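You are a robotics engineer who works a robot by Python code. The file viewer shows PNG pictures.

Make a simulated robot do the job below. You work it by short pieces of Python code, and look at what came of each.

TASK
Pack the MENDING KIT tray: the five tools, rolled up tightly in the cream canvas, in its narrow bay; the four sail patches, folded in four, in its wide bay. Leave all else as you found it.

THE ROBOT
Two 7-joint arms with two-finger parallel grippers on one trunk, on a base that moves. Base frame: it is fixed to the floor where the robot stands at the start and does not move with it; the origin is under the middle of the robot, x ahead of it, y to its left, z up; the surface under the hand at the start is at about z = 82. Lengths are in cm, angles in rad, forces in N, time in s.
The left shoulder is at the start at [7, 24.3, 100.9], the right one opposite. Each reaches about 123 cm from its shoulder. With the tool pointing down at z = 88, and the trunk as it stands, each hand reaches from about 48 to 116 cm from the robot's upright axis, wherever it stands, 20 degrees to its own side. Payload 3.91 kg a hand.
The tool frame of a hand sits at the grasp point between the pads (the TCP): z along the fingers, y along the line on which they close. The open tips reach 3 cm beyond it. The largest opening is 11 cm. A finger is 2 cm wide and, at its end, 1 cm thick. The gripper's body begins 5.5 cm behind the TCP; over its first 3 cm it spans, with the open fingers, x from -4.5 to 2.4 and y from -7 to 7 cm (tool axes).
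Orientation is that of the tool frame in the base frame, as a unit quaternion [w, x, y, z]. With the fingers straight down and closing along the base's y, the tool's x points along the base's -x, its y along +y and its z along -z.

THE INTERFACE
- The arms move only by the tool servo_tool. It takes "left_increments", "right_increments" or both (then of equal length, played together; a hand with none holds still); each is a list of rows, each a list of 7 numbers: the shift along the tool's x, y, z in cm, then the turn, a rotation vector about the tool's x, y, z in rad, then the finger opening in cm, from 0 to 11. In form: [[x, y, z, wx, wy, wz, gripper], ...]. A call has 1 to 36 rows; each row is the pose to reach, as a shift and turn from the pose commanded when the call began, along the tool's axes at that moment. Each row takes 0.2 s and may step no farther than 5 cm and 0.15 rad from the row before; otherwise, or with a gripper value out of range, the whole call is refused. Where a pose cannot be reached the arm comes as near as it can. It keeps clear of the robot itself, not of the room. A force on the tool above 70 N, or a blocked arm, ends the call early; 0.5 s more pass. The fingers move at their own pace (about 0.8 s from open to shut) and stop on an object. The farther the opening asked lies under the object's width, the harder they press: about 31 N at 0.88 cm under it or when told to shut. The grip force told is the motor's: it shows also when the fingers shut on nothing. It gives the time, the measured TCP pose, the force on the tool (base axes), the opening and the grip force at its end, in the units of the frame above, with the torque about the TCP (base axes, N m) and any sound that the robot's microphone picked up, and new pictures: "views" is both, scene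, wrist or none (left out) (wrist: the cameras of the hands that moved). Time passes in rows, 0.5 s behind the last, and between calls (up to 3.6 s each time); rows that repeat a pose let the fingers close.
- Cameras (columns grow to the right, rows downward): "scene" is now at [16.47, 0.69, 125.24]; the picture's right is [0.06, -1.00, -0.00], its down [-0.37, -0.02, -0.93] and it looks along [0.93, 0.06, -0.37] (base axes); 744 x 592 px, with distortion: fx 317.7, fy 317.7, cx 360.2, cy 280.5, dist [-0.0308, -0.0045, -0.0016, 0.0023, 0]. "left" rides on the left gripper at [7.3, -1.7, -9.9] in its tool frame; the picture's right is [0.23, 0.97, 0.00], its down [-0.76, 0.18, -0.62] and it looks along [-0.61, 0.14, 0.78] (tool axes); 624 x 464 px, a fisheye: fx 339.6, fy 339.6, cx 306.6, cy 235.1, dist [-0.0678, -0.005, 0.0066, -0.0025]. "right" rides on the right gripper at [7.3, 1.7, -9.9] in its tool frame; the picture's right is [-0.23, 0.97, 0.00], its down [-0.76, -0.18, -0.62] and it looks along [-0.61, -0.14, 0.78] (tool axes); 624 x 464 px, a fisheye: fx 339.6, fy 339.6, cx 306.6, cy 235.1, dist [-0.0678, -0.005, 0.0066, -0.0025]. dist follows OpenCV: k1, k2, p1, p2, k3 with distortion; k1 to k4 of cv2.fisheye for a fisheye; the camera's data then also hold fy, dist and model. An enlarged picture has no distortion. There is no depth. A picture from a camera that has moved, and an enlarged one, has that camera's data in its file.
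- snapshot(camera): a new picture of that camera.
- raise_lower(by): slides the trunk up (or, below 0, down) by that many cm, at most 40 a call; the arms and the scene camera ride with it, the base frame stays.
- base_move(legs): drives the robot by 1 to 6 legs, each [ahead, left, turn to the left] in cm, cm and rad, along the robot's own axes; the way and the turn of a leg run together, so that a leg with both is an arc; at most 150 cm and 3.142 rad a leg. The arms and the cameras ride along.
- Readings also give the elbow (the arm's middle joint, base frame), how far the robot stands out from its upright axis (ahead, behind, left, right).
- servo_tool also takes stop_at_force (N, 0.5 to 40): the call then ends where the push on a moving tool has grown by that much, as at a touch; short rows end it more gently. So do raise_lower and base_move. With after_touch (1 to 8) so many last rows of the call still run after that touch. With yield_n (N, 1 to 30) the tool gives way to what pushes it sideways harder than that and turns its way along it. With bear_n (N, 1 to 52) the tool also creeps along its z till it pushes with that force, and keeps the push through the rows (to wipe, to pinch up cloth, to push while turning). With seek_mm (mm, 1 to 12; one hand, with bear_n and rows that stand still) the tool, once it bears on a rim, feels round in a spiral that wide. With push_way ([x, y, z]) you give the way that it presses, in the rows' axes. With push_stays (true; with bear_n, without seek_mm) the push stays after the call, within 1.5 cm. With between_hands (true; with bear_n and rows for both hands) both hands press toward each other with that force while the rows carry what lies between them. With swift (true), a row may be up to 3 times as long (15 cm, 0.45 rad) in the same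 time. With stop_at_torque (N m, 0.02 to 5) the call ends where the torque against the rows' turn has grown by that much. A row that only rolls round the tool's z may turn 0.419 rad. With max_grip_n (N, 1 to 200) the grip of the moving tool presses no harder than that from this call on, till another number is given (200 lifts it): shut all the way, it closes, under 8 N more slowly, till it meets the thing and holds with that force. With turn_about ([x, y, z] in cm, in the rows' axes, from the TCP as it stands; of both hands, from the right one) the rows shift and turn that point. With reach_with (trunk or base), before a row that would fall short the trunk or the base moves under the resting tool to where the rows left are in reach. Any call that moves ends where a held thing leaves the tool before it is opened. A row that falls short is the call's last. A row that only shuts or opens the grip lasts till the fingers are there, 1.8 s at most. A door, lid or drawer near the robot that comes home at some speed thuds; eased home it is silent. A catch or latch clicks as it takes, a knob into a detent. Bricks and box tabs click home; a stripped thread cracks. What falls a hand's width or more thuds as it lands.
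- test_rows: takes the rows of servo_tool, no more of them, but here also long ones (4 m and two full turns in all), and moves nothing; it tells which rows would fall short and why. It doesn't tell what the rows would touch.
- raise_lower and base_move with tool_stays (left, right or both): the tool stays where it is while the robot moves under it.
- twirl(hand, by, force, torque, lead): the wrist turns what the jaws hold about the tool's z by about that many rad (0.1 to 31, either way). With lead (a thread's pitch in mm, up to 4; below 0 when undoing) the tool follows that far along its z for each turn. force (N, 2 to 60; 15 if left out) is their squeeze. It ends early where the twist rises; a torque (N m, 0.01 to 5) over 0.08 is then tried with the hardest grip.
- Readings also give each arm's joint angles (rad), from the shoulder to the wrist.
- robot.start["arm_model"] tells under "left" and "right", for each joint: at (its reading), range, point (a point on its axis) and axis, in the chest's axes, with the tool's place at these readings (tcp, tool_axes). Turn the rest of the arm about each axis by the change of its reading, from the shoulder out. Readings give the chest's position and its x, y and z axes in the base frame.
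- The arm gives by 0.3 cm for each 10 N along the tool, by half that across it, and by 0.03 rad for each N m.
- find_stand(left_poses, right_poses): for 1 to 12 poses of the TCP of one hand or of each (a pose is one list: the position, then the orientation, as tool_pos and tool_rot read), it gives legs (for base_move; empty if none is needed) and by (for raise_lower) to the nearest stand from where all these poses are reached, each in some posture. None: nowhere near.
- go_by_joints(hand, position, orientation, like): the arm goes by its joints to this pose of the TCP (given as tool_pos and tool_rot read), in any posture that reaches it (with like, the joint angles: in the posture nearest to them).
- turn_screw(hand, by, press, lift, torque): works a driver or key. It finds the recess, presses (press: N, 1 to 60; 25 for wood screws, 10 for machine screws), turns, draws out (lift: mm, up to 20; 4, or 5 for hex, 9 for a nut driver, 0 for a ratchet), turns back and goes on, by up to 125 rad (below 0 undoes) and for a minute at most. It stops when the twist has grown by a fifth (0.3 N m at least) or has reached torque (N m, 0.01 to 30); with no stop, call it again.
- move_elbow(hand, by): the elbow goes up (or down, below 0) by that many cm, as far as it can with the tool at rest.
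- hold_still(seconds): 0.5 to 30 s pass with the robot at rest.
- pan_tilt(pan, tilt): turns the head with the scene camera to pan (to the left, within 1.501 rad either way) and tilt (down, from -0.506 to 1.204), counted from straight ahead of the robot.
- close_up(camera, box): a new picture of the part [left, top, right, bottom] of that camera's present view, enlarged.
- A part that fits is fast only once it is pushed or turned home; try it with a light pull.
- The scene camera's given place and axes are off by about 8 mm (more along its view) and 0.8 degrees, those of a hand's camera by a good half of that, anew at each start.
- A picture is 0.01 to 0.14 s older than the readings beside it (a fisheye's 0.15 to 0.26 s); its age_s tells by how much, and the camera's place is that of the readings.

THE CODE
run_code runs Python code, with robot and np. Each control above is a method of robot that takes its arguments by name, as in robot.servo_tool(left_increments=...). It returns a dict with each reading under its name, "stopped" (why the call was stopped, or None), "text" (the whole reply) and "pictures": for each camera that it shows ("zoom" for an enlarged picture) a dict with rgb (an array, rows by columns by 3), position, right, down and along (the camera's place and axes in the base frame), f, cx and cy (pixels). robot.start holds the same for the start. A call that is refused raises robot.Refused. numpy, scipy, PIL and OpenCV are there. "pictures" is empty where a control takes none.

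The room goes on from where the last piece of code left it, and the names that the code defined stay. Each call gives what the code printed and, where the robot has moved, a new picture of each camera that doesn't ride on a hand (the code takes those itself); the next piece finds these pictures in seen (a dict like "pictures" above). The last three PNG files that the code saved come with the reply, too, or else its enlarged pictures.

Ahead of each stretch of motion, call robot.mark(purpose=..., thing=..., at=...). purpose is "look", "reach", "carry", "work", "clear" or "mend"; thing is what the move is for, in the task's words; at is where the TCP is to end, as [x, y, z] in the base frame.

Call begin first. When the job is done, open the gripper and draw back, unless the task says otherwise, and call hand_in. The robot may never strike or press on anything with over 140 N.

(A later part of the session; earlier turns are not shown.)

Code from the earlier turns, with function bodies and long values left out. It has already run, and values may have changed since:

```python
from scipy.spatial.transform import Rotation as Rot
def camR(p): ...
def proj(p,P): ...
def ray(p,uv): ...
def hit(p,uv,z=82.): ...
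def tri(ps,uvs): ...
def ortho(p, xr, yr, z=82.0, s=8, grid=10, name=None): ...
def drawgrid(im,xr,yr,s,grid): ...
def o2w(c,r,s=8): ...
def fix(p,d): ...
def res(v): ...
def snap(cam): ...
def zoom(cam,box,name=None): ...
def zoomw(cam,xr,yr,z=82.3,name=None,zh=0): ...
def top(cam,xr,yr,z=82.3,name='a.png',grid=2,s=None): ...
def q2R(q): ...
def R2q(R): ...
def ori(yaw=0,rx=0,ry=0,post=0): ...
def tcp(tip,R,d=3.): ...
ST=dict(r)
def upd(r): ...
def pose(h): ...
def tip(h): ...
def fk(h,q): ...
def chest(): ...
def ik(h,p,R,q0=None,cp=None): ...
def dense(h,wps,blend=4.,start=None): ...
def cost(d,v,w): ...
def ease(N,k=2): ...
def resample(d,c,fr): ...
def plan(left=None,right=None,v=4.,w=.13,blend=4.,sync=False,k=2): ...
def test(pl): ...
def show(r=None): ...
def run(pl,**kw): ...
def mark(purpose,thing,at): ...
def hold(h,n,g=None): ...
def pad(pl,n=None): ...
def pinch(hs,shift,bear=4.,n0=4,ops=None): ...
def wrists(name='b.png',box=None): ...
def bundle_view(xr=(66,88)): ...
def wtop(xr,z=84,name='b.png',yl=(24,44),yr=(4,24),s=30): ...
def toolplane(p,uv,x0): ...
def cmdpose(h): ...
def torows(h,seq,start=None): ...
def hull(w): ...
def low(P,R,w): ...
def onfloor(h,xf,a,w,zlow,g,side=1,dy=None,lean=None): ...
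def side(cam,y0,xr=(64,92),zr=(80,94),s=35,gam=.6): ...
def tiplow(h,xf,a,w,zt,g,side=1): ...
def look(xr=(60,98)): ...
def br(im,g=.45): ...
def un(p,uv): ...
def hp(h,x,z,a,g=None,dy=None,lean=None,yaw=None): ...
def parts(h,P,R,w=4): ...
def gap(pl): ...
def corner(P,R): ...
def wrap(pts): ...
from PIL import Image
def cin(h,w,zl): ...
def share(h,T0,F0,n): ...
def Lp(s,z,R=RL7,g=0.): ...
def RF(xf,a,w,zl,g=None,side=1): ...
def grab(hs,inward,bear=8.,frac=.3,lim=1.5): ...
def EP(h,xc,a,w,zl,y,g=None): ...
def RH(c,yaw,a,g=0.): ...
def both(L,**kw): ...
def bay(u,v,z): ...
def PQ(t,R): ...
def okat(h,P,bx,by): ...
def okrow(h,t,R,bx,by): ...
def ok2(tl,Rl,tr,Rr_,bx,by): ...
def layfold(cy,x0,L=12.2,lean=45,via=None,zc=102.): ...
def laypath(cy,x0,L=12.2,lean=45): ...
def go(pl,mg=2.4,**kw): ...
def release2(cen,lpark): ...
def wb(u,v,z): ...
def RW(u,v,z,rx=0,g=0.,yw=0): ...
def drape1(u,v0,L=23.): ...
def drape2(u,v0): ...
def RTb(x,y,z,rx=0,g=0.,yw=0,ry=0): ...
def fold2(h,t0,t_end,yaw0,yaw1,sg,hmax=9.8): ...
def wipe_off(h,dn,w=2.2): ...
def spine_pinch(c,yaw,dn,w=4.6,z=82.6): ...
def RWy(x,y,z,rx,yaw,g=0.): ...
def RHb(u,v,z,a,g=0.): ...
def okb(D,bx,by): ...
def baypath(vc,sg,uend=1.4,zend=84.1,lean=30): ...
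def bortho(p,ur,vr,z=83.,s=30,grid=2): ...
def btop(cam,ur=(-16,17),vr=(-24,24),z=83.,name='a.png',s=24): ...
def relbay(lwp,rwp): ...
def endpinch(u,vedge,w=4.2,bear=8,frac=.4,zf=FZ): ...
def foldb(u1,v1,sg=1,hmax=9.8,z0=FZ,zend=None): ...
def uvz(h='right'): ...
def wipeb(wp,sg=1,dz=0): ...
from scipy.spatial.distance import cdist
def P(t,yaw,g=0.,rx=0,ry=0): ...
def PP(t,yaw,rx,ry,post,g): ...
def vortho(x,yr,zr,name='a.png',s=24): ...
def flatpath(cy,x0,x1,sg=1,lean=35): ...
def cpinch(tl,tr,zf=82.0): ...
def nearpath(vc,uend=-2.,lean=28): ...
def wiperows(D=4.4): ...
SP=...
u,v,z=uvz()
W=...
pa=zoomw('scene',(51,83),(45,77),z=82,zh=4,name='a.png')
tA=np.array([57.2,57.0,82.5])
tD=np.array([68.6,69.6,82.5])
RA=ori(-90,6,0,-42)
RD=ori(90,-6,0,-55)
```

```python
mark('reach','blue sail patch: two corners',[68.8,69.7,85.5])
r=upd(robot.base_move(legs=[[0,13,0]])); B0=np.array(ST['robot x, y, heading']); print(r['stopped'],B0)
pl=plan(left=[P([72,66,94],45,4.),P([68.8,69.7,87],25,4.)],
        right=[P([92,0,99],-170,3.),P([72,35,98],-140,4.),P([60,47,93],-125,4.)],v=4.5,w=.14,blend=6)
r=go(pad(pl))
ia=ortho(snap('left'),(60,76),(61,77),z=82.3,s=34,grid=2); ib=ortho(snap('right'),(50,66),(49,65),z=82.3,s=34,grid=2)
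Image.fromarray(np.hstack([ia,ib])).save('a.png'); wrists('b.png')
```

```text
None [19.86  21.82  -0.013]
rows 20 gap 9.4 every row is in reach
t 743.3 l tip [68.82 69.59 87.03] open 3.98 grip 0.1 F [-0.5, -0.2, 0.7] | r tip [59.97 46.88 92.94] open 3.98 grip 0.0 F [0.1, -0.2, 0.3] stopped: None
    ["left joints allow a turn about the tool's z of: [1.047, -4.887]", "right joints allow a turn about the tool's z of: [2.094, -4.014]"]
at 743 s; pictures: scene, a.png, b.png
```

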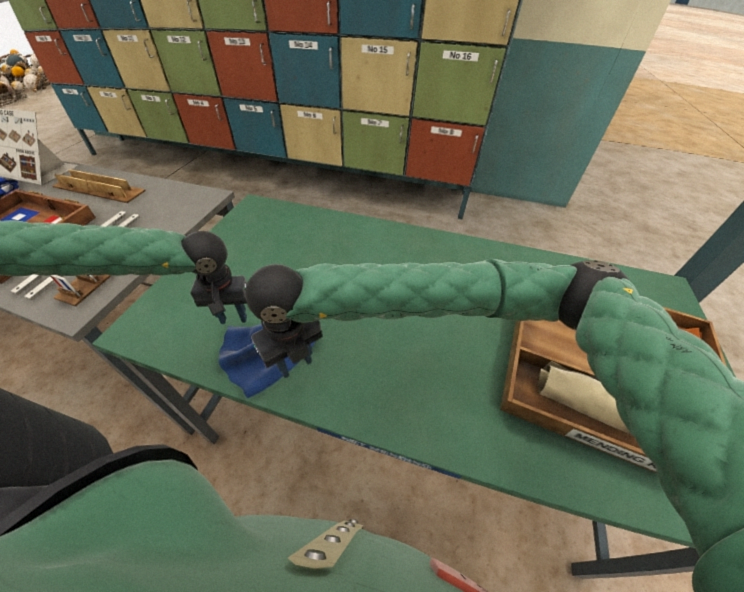

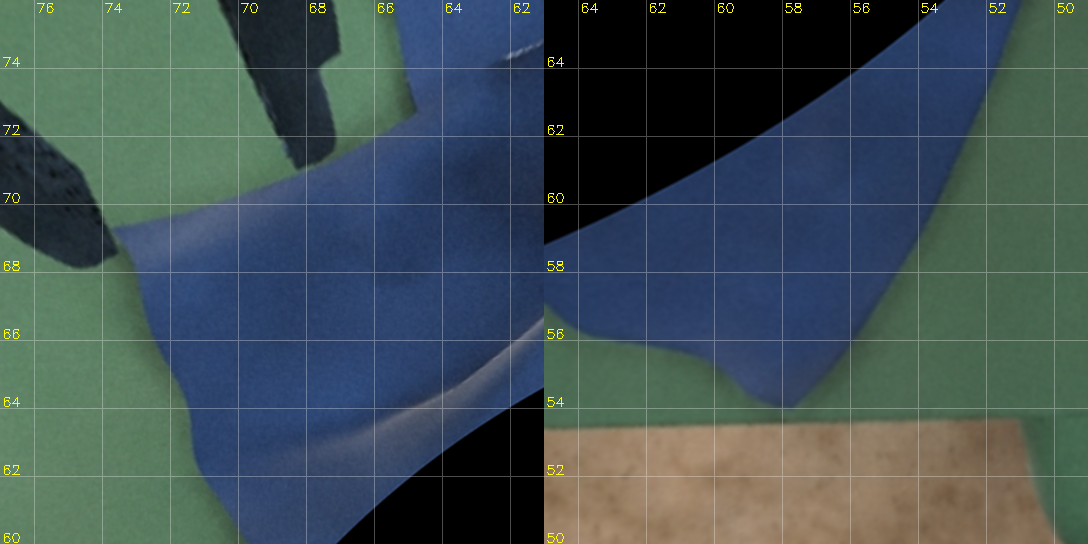

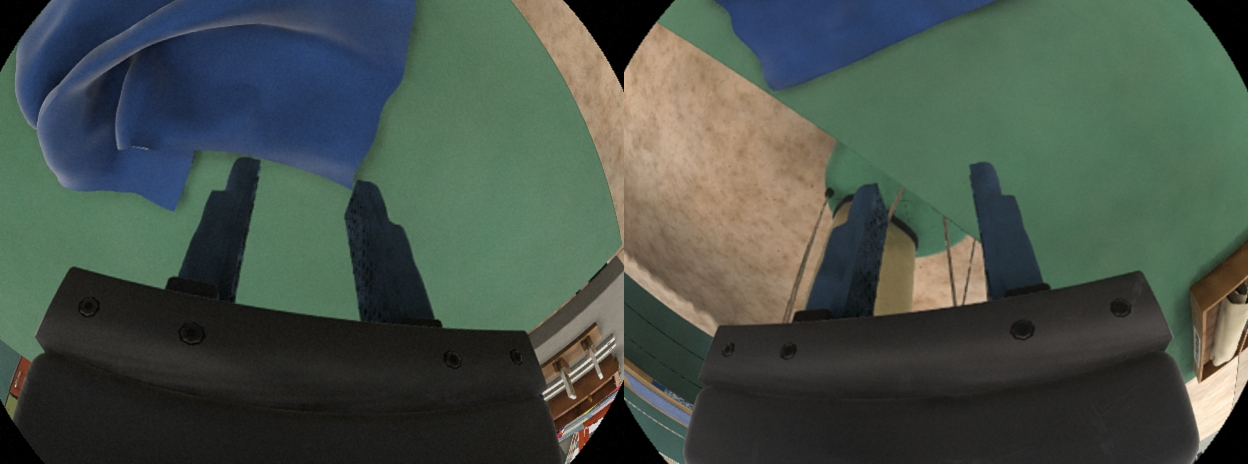

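```python
pl=plan(left=[P([68.3,70.0,84.2],22,3.5),P([68.3,70.0,82.65],22,3.5)],v=1.8,blend=1)
go(pad(pl,len(pl['left'])+1))
r=grab(['left'],{'left':np.array([np.sin(np.radians(22)),-np.cos(np.radians(22)),0])},bear=8,frac=.25)
if ST['left_opening']>.15:
    r=go(pad(plan(left=[PP([69.3,70.3,84],90,-10,0,-56,0.),PP([70.4,71,84.3],90,-16,0,-46,0.)],right=[P([57.5,53,90],-125,3.5),P([57,57,86.5],-125,3.5)],v=2.4,blend=1.5,sync=True)))
ia=ortho(snap('left'),(60,76),(61,77),z=82.3,s=34,grid=2); ib=ortho(snap('right'),(50,66),(49,65),z=82.3,s=34,grid=2)
Image.fromarray(np.hstack([ia,ib])).save('a.png'); wrists('b.png')
```

```text
rows 6 gap 9.6 every row is in reach
t 744.9 l tip [68.35 70.   82.61] open 3.46 grip 0.1 F [-0.5, -0.3, 0.4] | r tip [59.96 46.92 92.93] open 3.98 grip 0.0 F [-0.2, -0.4, 0.5] stopped: None
    ["left joints allow a turn about the tool's z of: [1.047, -4.887]"]
t 746.2 l tip [68.37 69.99 82.2 ] open 3.46 grip 0.2 F [-1.9, -1.4, 8.6] | r tip [59.96 46.91 92.89] open 3.98 grip 0.1 F [-0.1, -0.5, 0.3] stopped: None
    ['left_mean force: [-0.62, 0.17, 5.04]', 'right_mean force: [-0.06, -0.44, 0.36]', "left joints allow a turn about the tool's z of: [1.047, -4.887]"]
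{'left': (-1.03, array([-1.4, -1.1,  8.2]))}
t 747.9 l tip [68.63 69.25 82.2 ] open 0.26 grip 30.4 F [-1.3, 1.7, 8.0] | r tip [59.96 46.92 92.91] open 3.98 grip 0.0 F [-0.1, -0.3, 0.4] stopped: None
    ['left_mean force: [-1.04, 1.74, 8.16]', 'right_mean force: [-0.08, -0.39, 0.29]', "left joints allow a turn about the tool's z of: [1.047, -4.887]"]
rows 8 gap 4.5 every row is in reach
t 750.0 l tip [70.41 70.92 84.28] open 0.26 grip 31.4 F [-0.5, 0.0, 0.3] | r tip [56.93 56.95 86.48] open 3.46 grip 0.1 F [-0.1, -0.4, 0.2] stopped: None
    ["left joints allow a turn about the tool's z of: [1.047, -4.712]", "right joints allow a turn about the tool's z of: [2.269, -4.014]"]
at 750 s; pictures: scene, a.png, b.png
```

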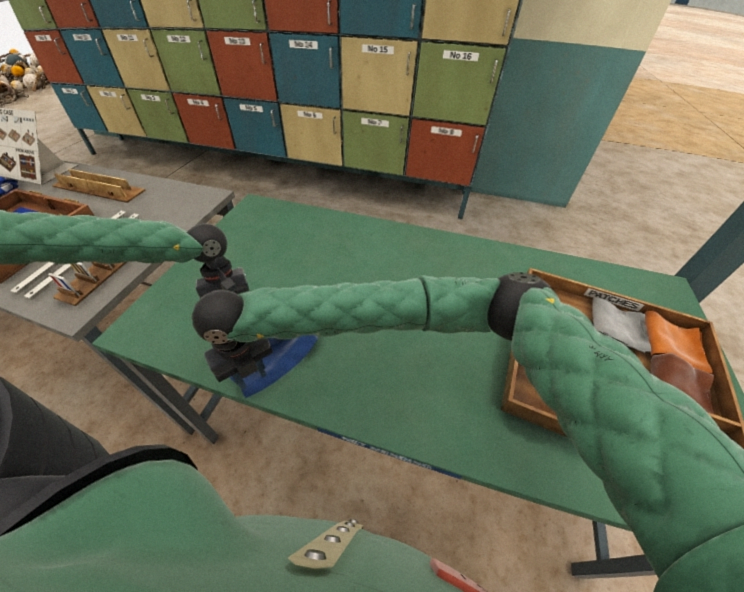

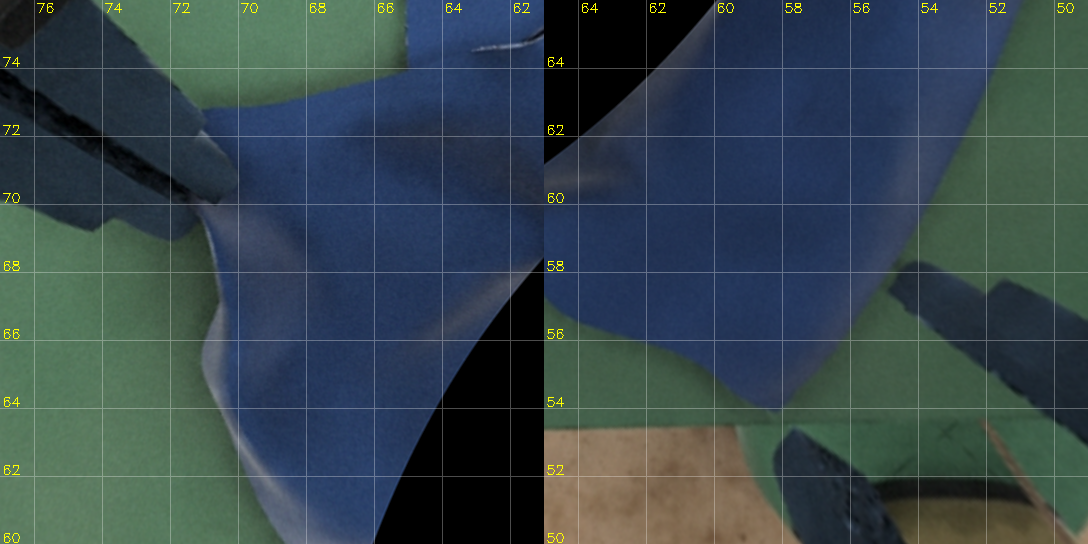

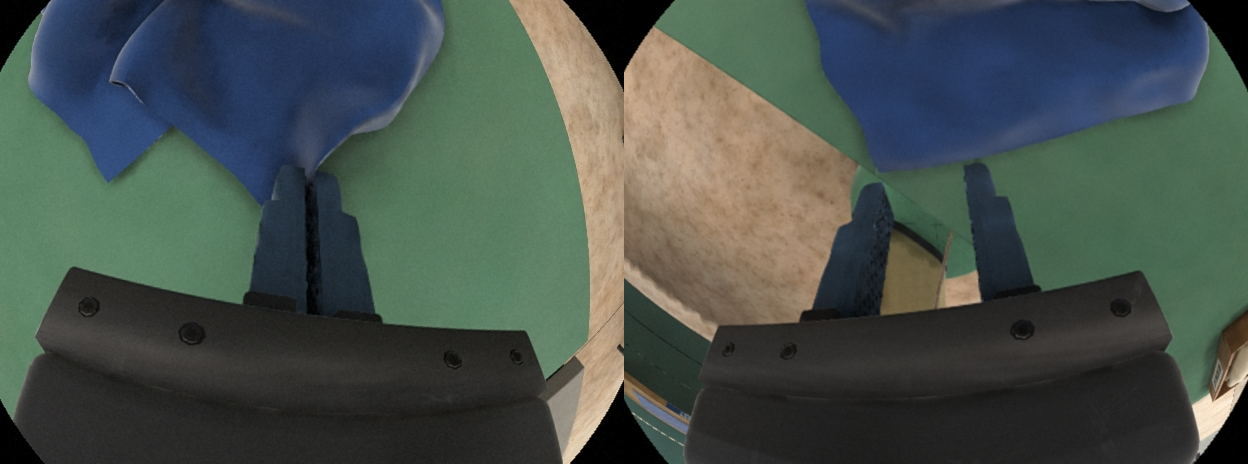

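```python
pl=plan(right=[P([57.2,57.8,84.2],-125,3.5),P([57.2,57.8,82.65],-125,3.5)],v=1.8,blend=1)
go(pad(pl,len(pl['right'])+1))
r=grab(['right'],{'right':np.array([.82,-.57,0])},bear=8,frac=.25)
LN=0
def RH(c,yaw,a,g=0.):
    d=Rot.from_euler('z',yaw,degrees=True).apply([0,SP,0]); o={}
    for h,sg in(('left',1),('right',-1)):
        R=ori(sg*90,-sg*LN,a,yaw); o[h]=(tcp(np.array(c,float)+sg*d,R),R,g)
    return o
print(np.linalg.norm(tip('left')-tip('right')))
if ST['right_opening']>.15:
    mark('work','blue sail patch: spread it out',[75,22,113])
    LN=8; SP=9.35
    r=go(both([RH([66,63,92],-42,0),RH([73,55,106],-30,0),RH([76,32,108],0,0)],v=3.2,w=.13,blend=5,k=3))
    vortho(76,(14,50),(80,116)); wrists('b.png')
```

```text
rows 6 gap 3.8 every row is in reach
t 751.4 l tip [70.4  70.92 84.26] open 0.26 grip 31.1 F [-0.7, -0.2, 0.2] | r tip [57.27 57.8  82.63] open 3.46 grip 0.1 F [-0.3, -0.2, 0.2] stopped: None
    ["right joints allow a turn about the tool's z of: [2.269, -4.014]"]
t 752.4 l tip [70.37 70.9  84.28] open 0.26 grip 31.3 F [-0.5, -0.1, 0.0] | r tip [57.27 57.83 82.17] open 3.46 grip 0.0 F [-0.5, 0.8, 9.1] stopped: None
    ['left_mean force: [-0.37, -0.05, 0.07]', 'right_mean force: [0.11, 0.26, 3.54]', "right joints allow a turn about the tool's z of: [2.269, -4.014]"]
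{'right': (0.36, array([-0.2,  1. ,  8.9]))}
t 754.7 l tip [70.39 70.92 84.26] open 0.26 grip 30.9 F [-0.4, 0.1, 0.4] | r tip [57.87 57.44 82.18] open 0.26 grip 29.6 F [-1.0, 0.5, 6.6] stopped: None
    ['left_mean force: [-0.4, -0.08, 0.15]', 'right_mean force: [-1.68, 0.64, 7.36]', "right joints allow a turn about the tool's z of: [2.269, -4.014]"]
18.518518625098945
rows 20 gap 3.5 every row is in reach
t 759.2 l tip [ 76.08  41.33 108.04] open 0.26 grip 31.0 F [-0.7, -0.4, 0.2] | r tip [ 75.93  22.45 107.92] open 0.26 grip 29.0 F [-0.2, -0.1, 0.1] stopped: None
    ["left joints allow a turn about the tool's z of: [2.618, -3.316]", "right joints allow a turn about the tool's z of: [2.967, -2.967]"]
at 762 s; pictures: scene, a.png, b.png
```

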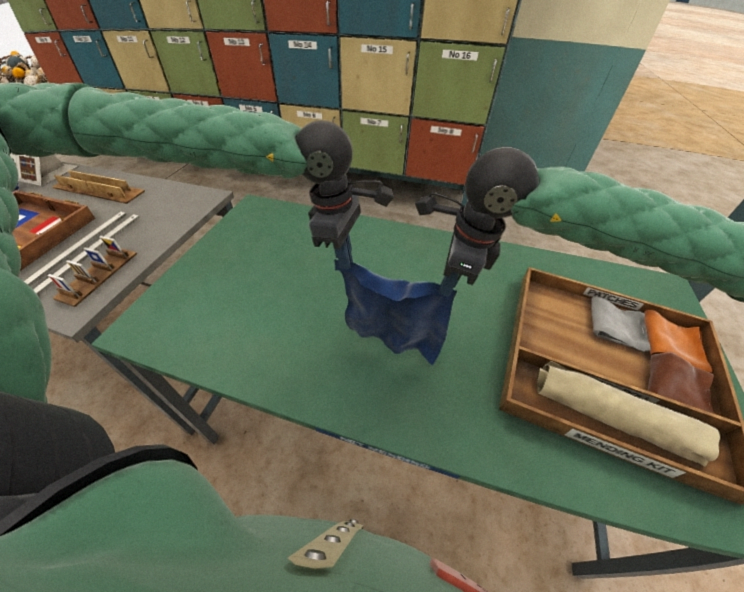

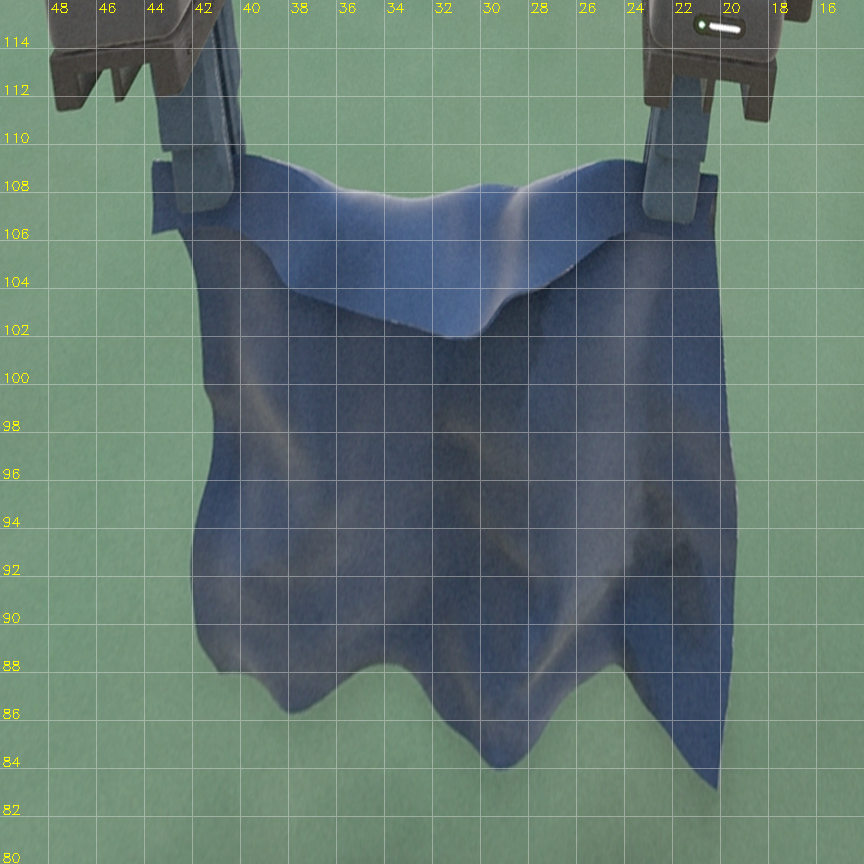

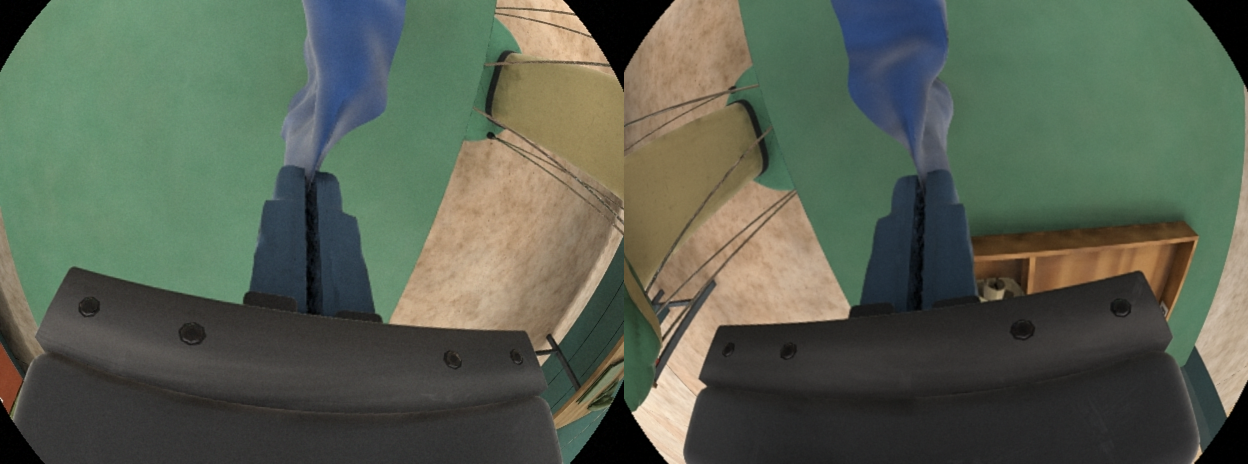

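```python
print(tip('left'),tip('right'))
mark('work','blue sail patch: lay it flat',[107,22,86])
cy=32; SP=10.1; LN=6
pl=both([RH([74,cy,104.5],0,0),RH([78,cy,101],0,4),RH([86,cy,96.5],0,12),RH([98.5,cy,90],0,20),RH([104.5,cy,85.8],0,26),RH([107,cy,83.7],0,28)],v=2.6,w=.1,blend=3,k=3)
r=go(pl)
top('scene',(78,114),(14,50),name='a.png'); wrists('b.png')
```

```text
[ 76.082  41.327 108.04 ] [ 75.929  22.453 107.92 ]
rows 20 gap 4.5 every row is in reach
t 768.0 l tip [107.12  42.36  83.86] open 0.26 grip 31.2 F [0.2, 0.3, 0.0] | r tip [106.95  21.74  83.58] open 0.26 grip 29.1 F [-0.3, -0.3, 0.6] stopped: None
    ["left joints allow a turn about the tool's z of: [1.92, -4.189]", "right joints allow a turn about the tool's z of: [3.84, -2.094]"]
a.png scale 25.0 top x 114 left y 50
at 768 s; pictures: scene, a.png, b.png
```

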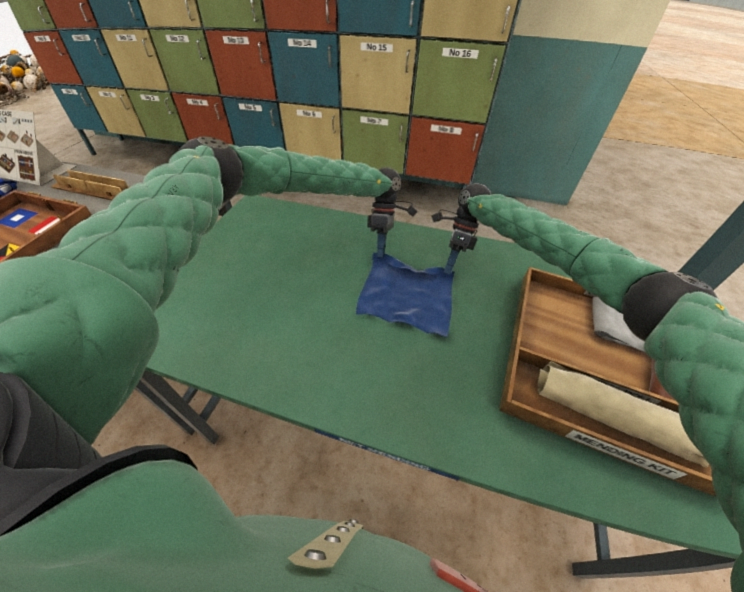

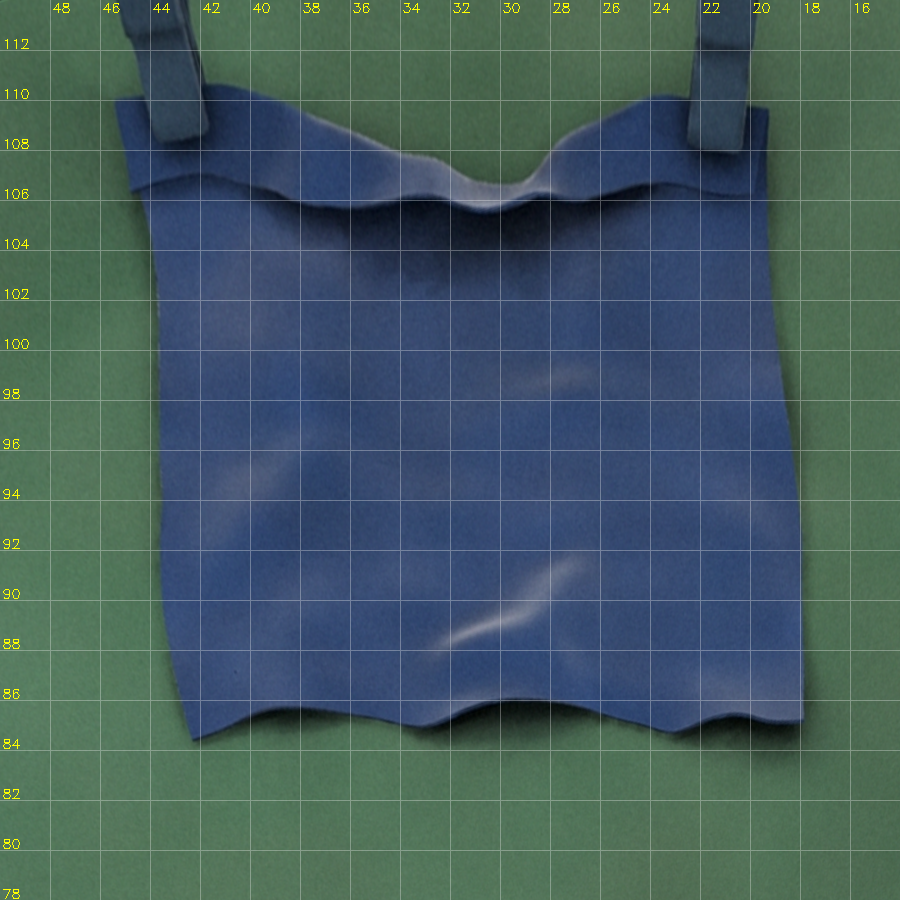

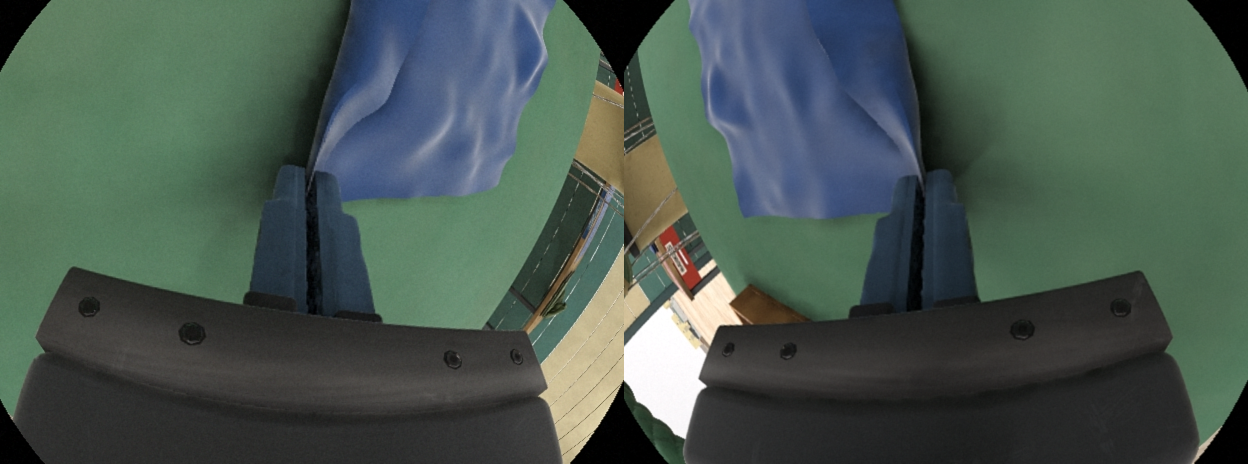

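```python
out={}
for h,sg,fin in (('left',1,[98.5,41.8,87.8]),('right',-1,[98.5,20.2,87.8])):
    t=tip(h).copy(); f=np.array(fin); rows=[]
    for dx,dy,z,g,a,ln in [(.2,.4,83.6,0.,28,6),(.4,.6,83.6,1.3,24,5),(1,.7,83.4,2.2,18,4),(2,.8,83.0,2.2,12,3),(3.2,.8,82.75,2.2,6,2),(4.4,.8,82.65,2.2,1,1),(5.6,.8,82.7,2.2,-2,0),(6.2,.8,83.6,2.2,-3,0),(5.8,.7,86,2.6,-2,0),(3.8,.6,88,3.2,-1,0)]:
        rows.append(P([107+dx,t[1]+sg*dy,z],sg*90,g,-sg*ln,a))
    e=np.array([110.8,t[1]+sg*.6,88.]); rows+=[P(e+(f-e)*k+[0,0,.6*np.sin(k*np.pi)],sg*90,4.) for k in (.28,.58,.85,1.)]
    out[h]=rows
mark('work','blue sail patch: smooth the hem',[113,21,86])
r=go(out)
top('scene',(80,116),(14,50),name='a.png')
wtop((82,116),z=82.3,name='b.png',yl=(31,49),yr=(13,31),s=25); wrists('c.png')
```

```text
rows 14 gap 3.6 every row is in reach
t 771.9 l tip [98.44 41.7  87.88] open 3.95 grip 0.1 F [-0.7, -0.4, 0.4] | r tip [98.52 20.35 87.9 ] open 4.00 grip 0.0 F [-0.1, -0.4, 0.3] stopped: None
    ["left joints allow a turn about the tool's z of: [2.443, -3.491]", "right joints allow a turn about the tool's z of: [3.491, -2.618]"]
a.png scale 25.0 top x 116 left y 50
at 772 s; pictures: scene, a.png, b.png, c.png
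```

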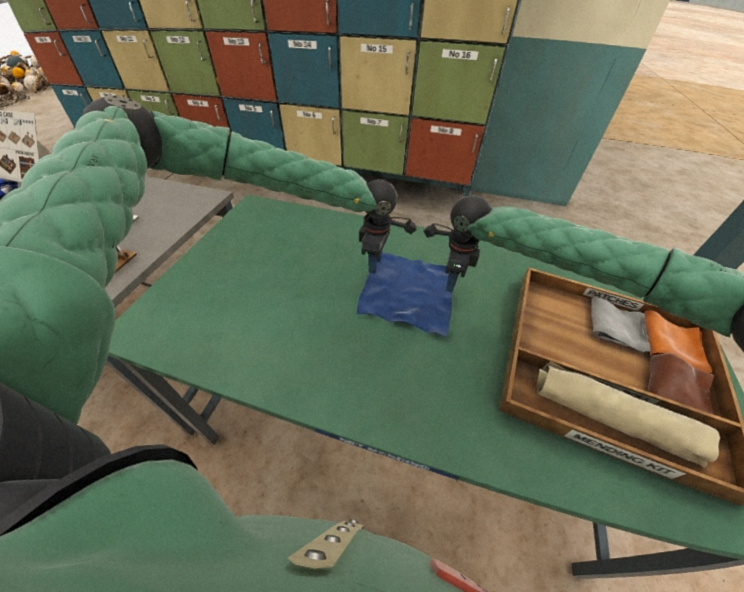

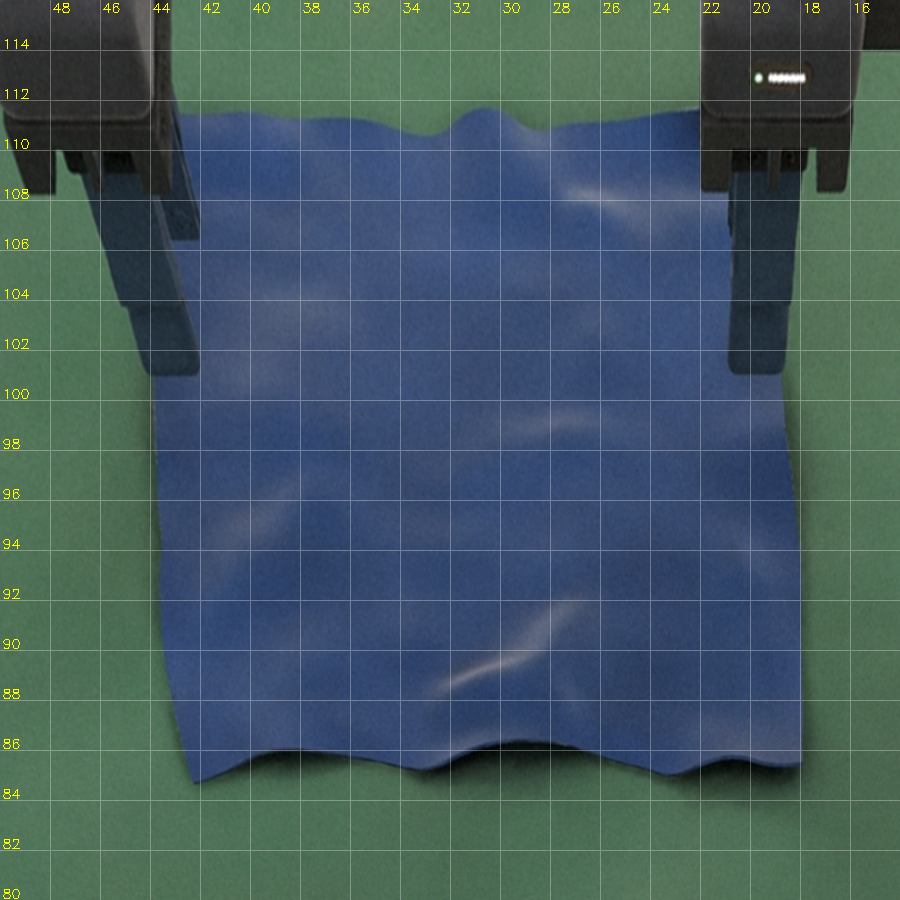

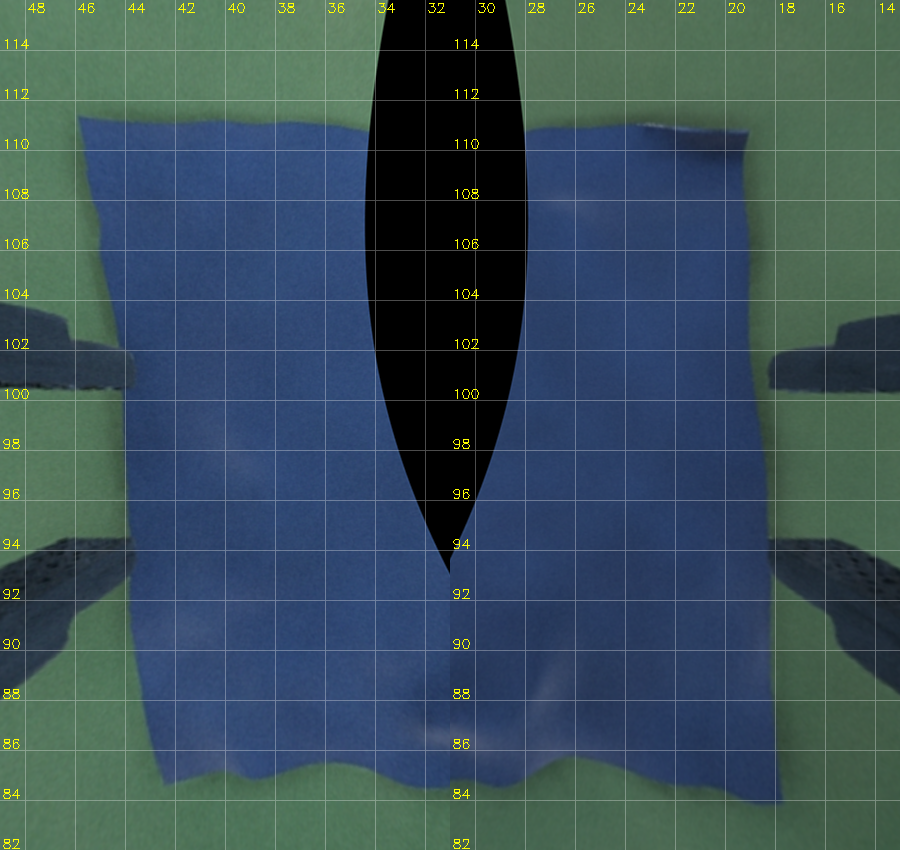

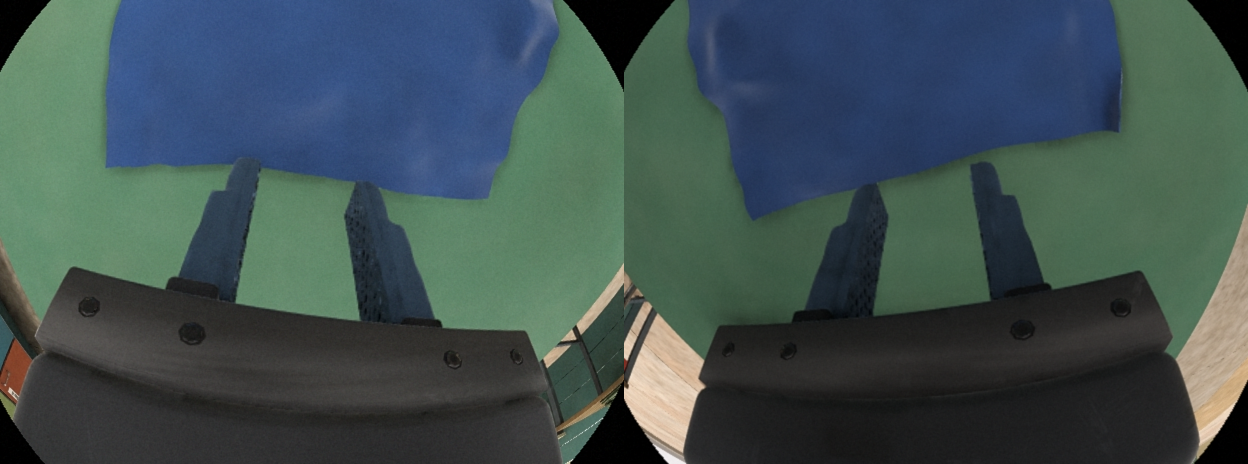

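```python
LN=0
mark('reach','blue sail patch: centre line',[98.2,20.4,85.2])
cen,yw,SP=cpinch((97.7,42.2),(98.2,20.4)); print(cen,yw,SP)
if min(ST['left_opening'],ST['right_opening'])>.17:
    mark('carry','blue sail patch',wb(-1.6,-4.7,87))
    vc=6.2; SP+=.1
    r=go(both([RH([cen[0],cen[1],93],yw,0),RH([cen[0]-2,cen[1]-4,103],yw-1,0),RH([79,0,103.5],-4,0),RHb(-21,vc,101.3,0)],v=3.2,blend=5,k=3))
    r=upd(robot.pan_tilt(pan=-0.4,tilt=0.8))
zoomw('scene',(68,82),(-30,4),z=88,zh=16,name='a.png'); wrists('b.png')
```

```text
rows 6 gap 3.4 every row is in reach
t 773.5 l tip [97.7  42.22 82.61] open 3.95 grip 0.1 F [-0.3, 0.0, 0.4] | r tip [98.15 20.4  82.63] open 4.00 grip 0.1 F [0.0, 0.1, 0.6] stopped: None
    ["left joints allow a turn about the tool's z of: [2.443, -3.491]", "right joints allow a turn about the tool's z of: [4.014, -2.443]"]
t 774.5 l tip [97.75 42.22 82.19] open 3.95 grip 0.1 F [-1.1, -0.1, 8.4] | r tip [98.2  20.4  82.17] open 4.00 grip 0.1 F [-1.1, 0.6, 8.6] stopped: None
    ['left_mean force: [-0.36, -0.18, 3.77]', 'right_mean force: [-0.23, 0.17, 3.56]', "left joints allow a turn about the tool's z of: [2.443, -3.491]", "right joints allow a turn about the tool's z of: [4.014, -2.443]"]
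{'left': (-0.3, array([-0.8, -0.1,  8. ])), 'right': (2.14, array([-1.1,  0.5,  8. ]))}
t 775.4 l tip [97.73 42.22 82.19] open 3.95 grip 0.0 F [0.3, 0.0, 6.7] | r tip [98.18 20.39 82.2 ] open 3.98 grip 0.1 F [1.0, 0.6, 6.2] stopped: None
    ['left_mean force: [-0.28, 0.25, 6.28]', 'right_mean force: [0.21, -0.07, 6.06]', "left joints allow a turn about the tool's z of: [2.443, -3.491]", "right joints allow a turn about the tool's z of: [4.014, -2.618]"]
{'left': (0.22, array([0.6, 0. , 6.3])), 'right': (-2.19, array([1. , 0.5, 5.6]))}
t 776.1 l tip [97.75 42.22 82.19] open 3.95 grip 0.1 F [-0.6, -0.8, 5.5] | r tip [98.17 20.4  82.18] open 4.00 grip 0.1 F [1.2, 0.7, 5.2] stopped: None
    ['left_mean force: [-0.38, -0.1, 5.59]', 'right_mean force: [0.1, -0.18, 5.11]', "left joints allow a turn about the tool's z of: [2.443, -3.491]", "right joints allow a turn about the tool's z of: [4.014, -2.443]"]
t 783.9 l tip [97.74 42.2  82.19] open 0.31 grip 6.2 F [-2.1, -0.3, 8.4] | r tip [98.18 20.43 82.17] open 0.34 grip 4.1 F [-0.2, 0.8, 8.0] stopped: None
    ['left_mean force: [-1.6, -0.13, 8.0]', 'right_mean force: [-0.28, 0.43, 8.16]', "left joints allow a turn about the tool's z of: [2.443, -3.491]", "right joints allow a turn about the tool's z of: [4.014, -2.443]"]
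[97.963 31.314 82.18 ] 1.3138930244979434 10.883858696210567
rows 24 gap 3.8 every row is in reach
t 789.9 l tip [ 77.    -1.9  101.11] open 0.31 grip 6.8 F [-0.6, -0.4, 0.0] | r tip [ 74.81 -23.75 101.43] open 0.34 grip 3.8 F [0.0, 0.0, -0.1] stopped: None
    ["left joints allow a turn about the tool's z of: [2.967, -2.967]", "right joints allow a turn about the tool's z of: [3.665, -2.269]"]
at 792 s; pictures: scene, a.png, b.png
```

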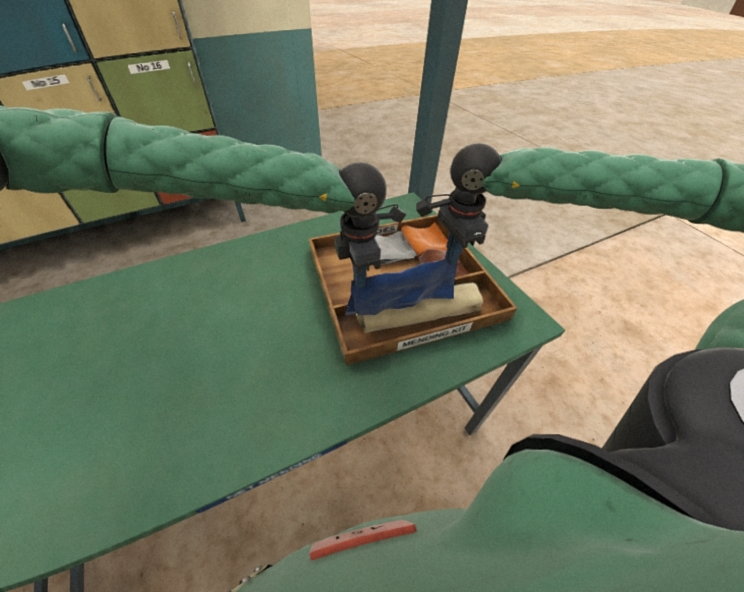

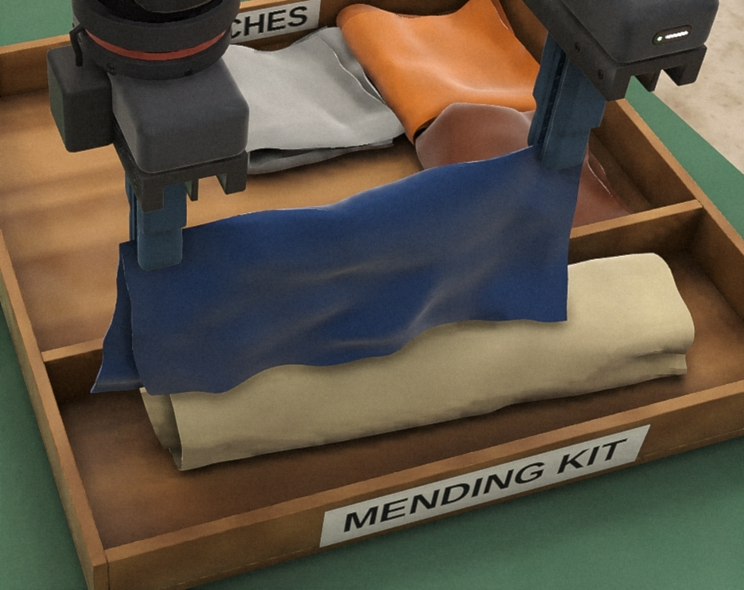

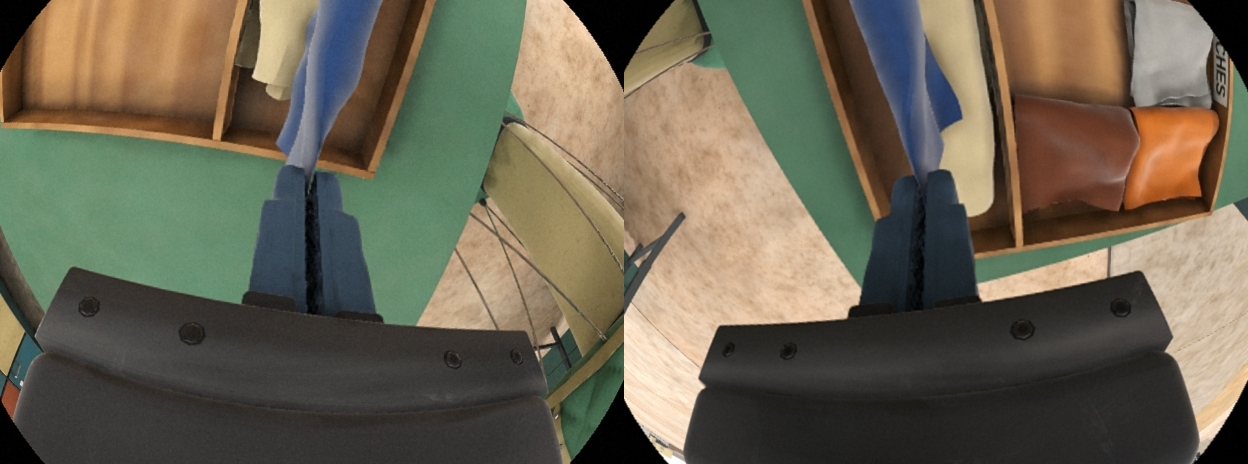

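```python
vc=5.7
r=go(both([RHb(-19,vc,98.8,0),RHb(-15.5,vc,96.,3),RHb(-11.5,vc,93.5,8),RHb(-7.2,vc,90.5,16),RHb(-3.6,vc,86.6,23),RHb(-1.7,vc,84.2,26)],v=1.8,w=.1,blend=2.5,k=3))
Image.fromarray(np.hstack([btop('left',(-18,4),(8,24),83,None,34),btop('right',(-18,4),(-13,3),83,None,34)])).save('a.png'); wrists('b.png')
```

```text
rows 19 gap 3.9 every row is in reach
t 796.1 l tip [95.96 -4.53 84.09] open 0.31 grip 6.8 F [0.1, 0.2, -0.1] | r tip [ 93.61 -26.33  84.16] open 0.34 grip 3.7 F [-0.1, -0.2, 0.4] stopped: None
    ["left joints allow a turn about the tool's z of: [2.269, -3.84]", "right joints allow a turn about the tool's z of: [4.014, -1.92]"]
at 796 s; pictures: scene, a.png, b.png
```

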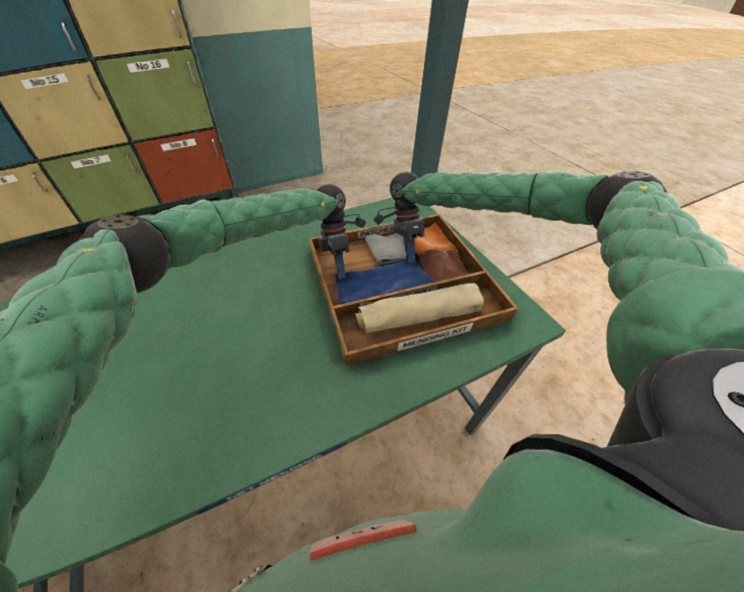

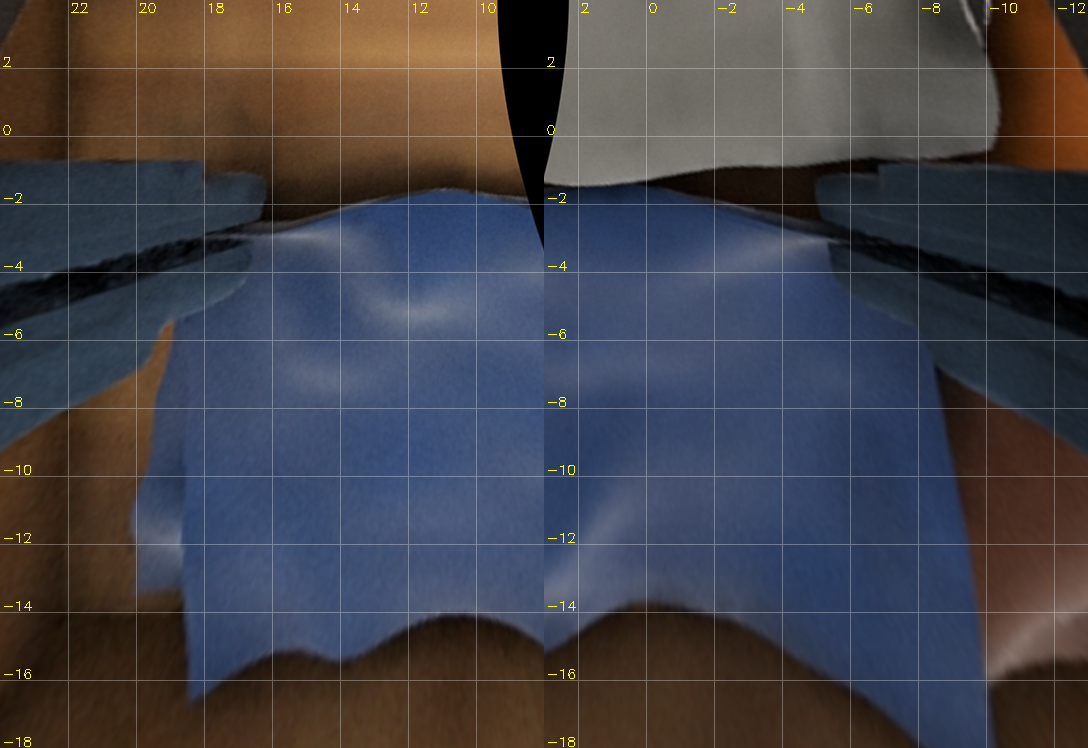

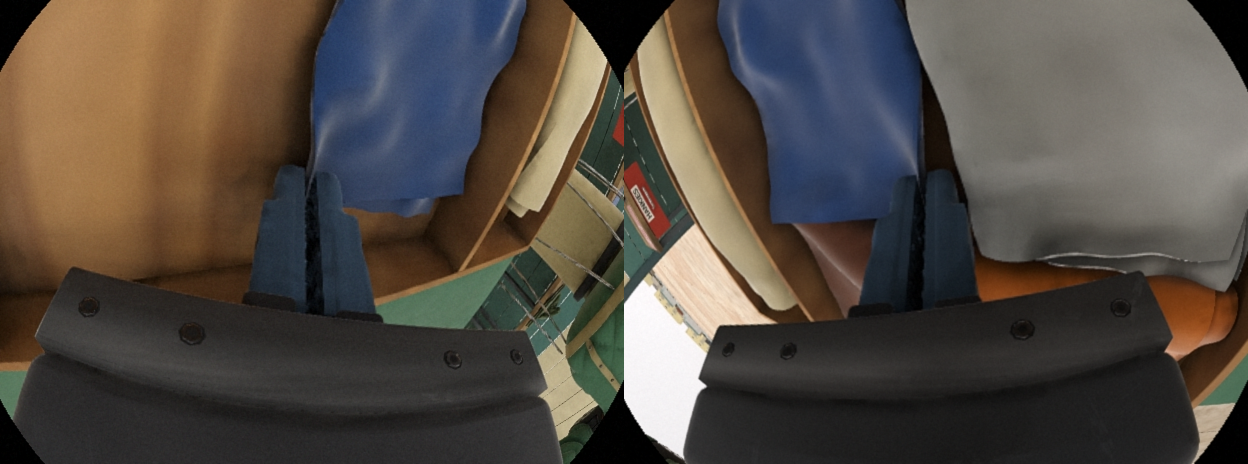

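```python
a=RHb(-.8,vc+.2,84.2,26); b=RHb(-.8,vc+.2,84.7,26)
r=go(both([{'left':a['left'],'right':b['right']}],v=.6,k=1))
mark('reach','blue sail patch: end of the strip',RW(-6.5,18,85.5)[0])
pl=relbay([P([96,14,99],90,5.),P([84,46,102],90,8.)],
          [RW(-1,-3,92,0,3.,50),RW(-6.5,12,91.5,0,4.4,10),RW(-6.5,17.3,87.8,0,4.6)])
r=go(pl)
btop('scene',name='a.png'); btop('right',(-18,3),(0,25),83,'b.png',36); wrists('c.png')
```

```text
rows 3 gap 3.9 every row is in reach
t 797.0 l tip [97.02 -4.45 84.18] open 0.31 grip 6.8 F [-0.1, 0.0, -0.1] | r tip [ 94.57 -26.27  84.68] open 0.34 grip 3.4 F [-0.3, -0.5, 0.1] stopped: None
    ["left joints allow a turn about the tool's z of: [2.269, -3.84]", "right joints allow a turn about the tool's z of: [4.014, -1.92]"]
rows 22 gap 4.0 every row is in reach
t 802.7 l tip [ 83.9   45.95 102.33] open 8.01 grip 0.1 F [-0.5, -0.5, 0.3] | r tip [91.32 -3.4  87.87] open 4.42 grip 0.0 F [-0.3, -0.1, 0.3] stopped: None
    ["left joints allow a turn about the tool's z of: [2.443, -3.316]", "right joints allow a turn about the tool's z of: [1.92, -4.014]"]
at 803 s; pictures: scene, a.png, b.png, c.png
```

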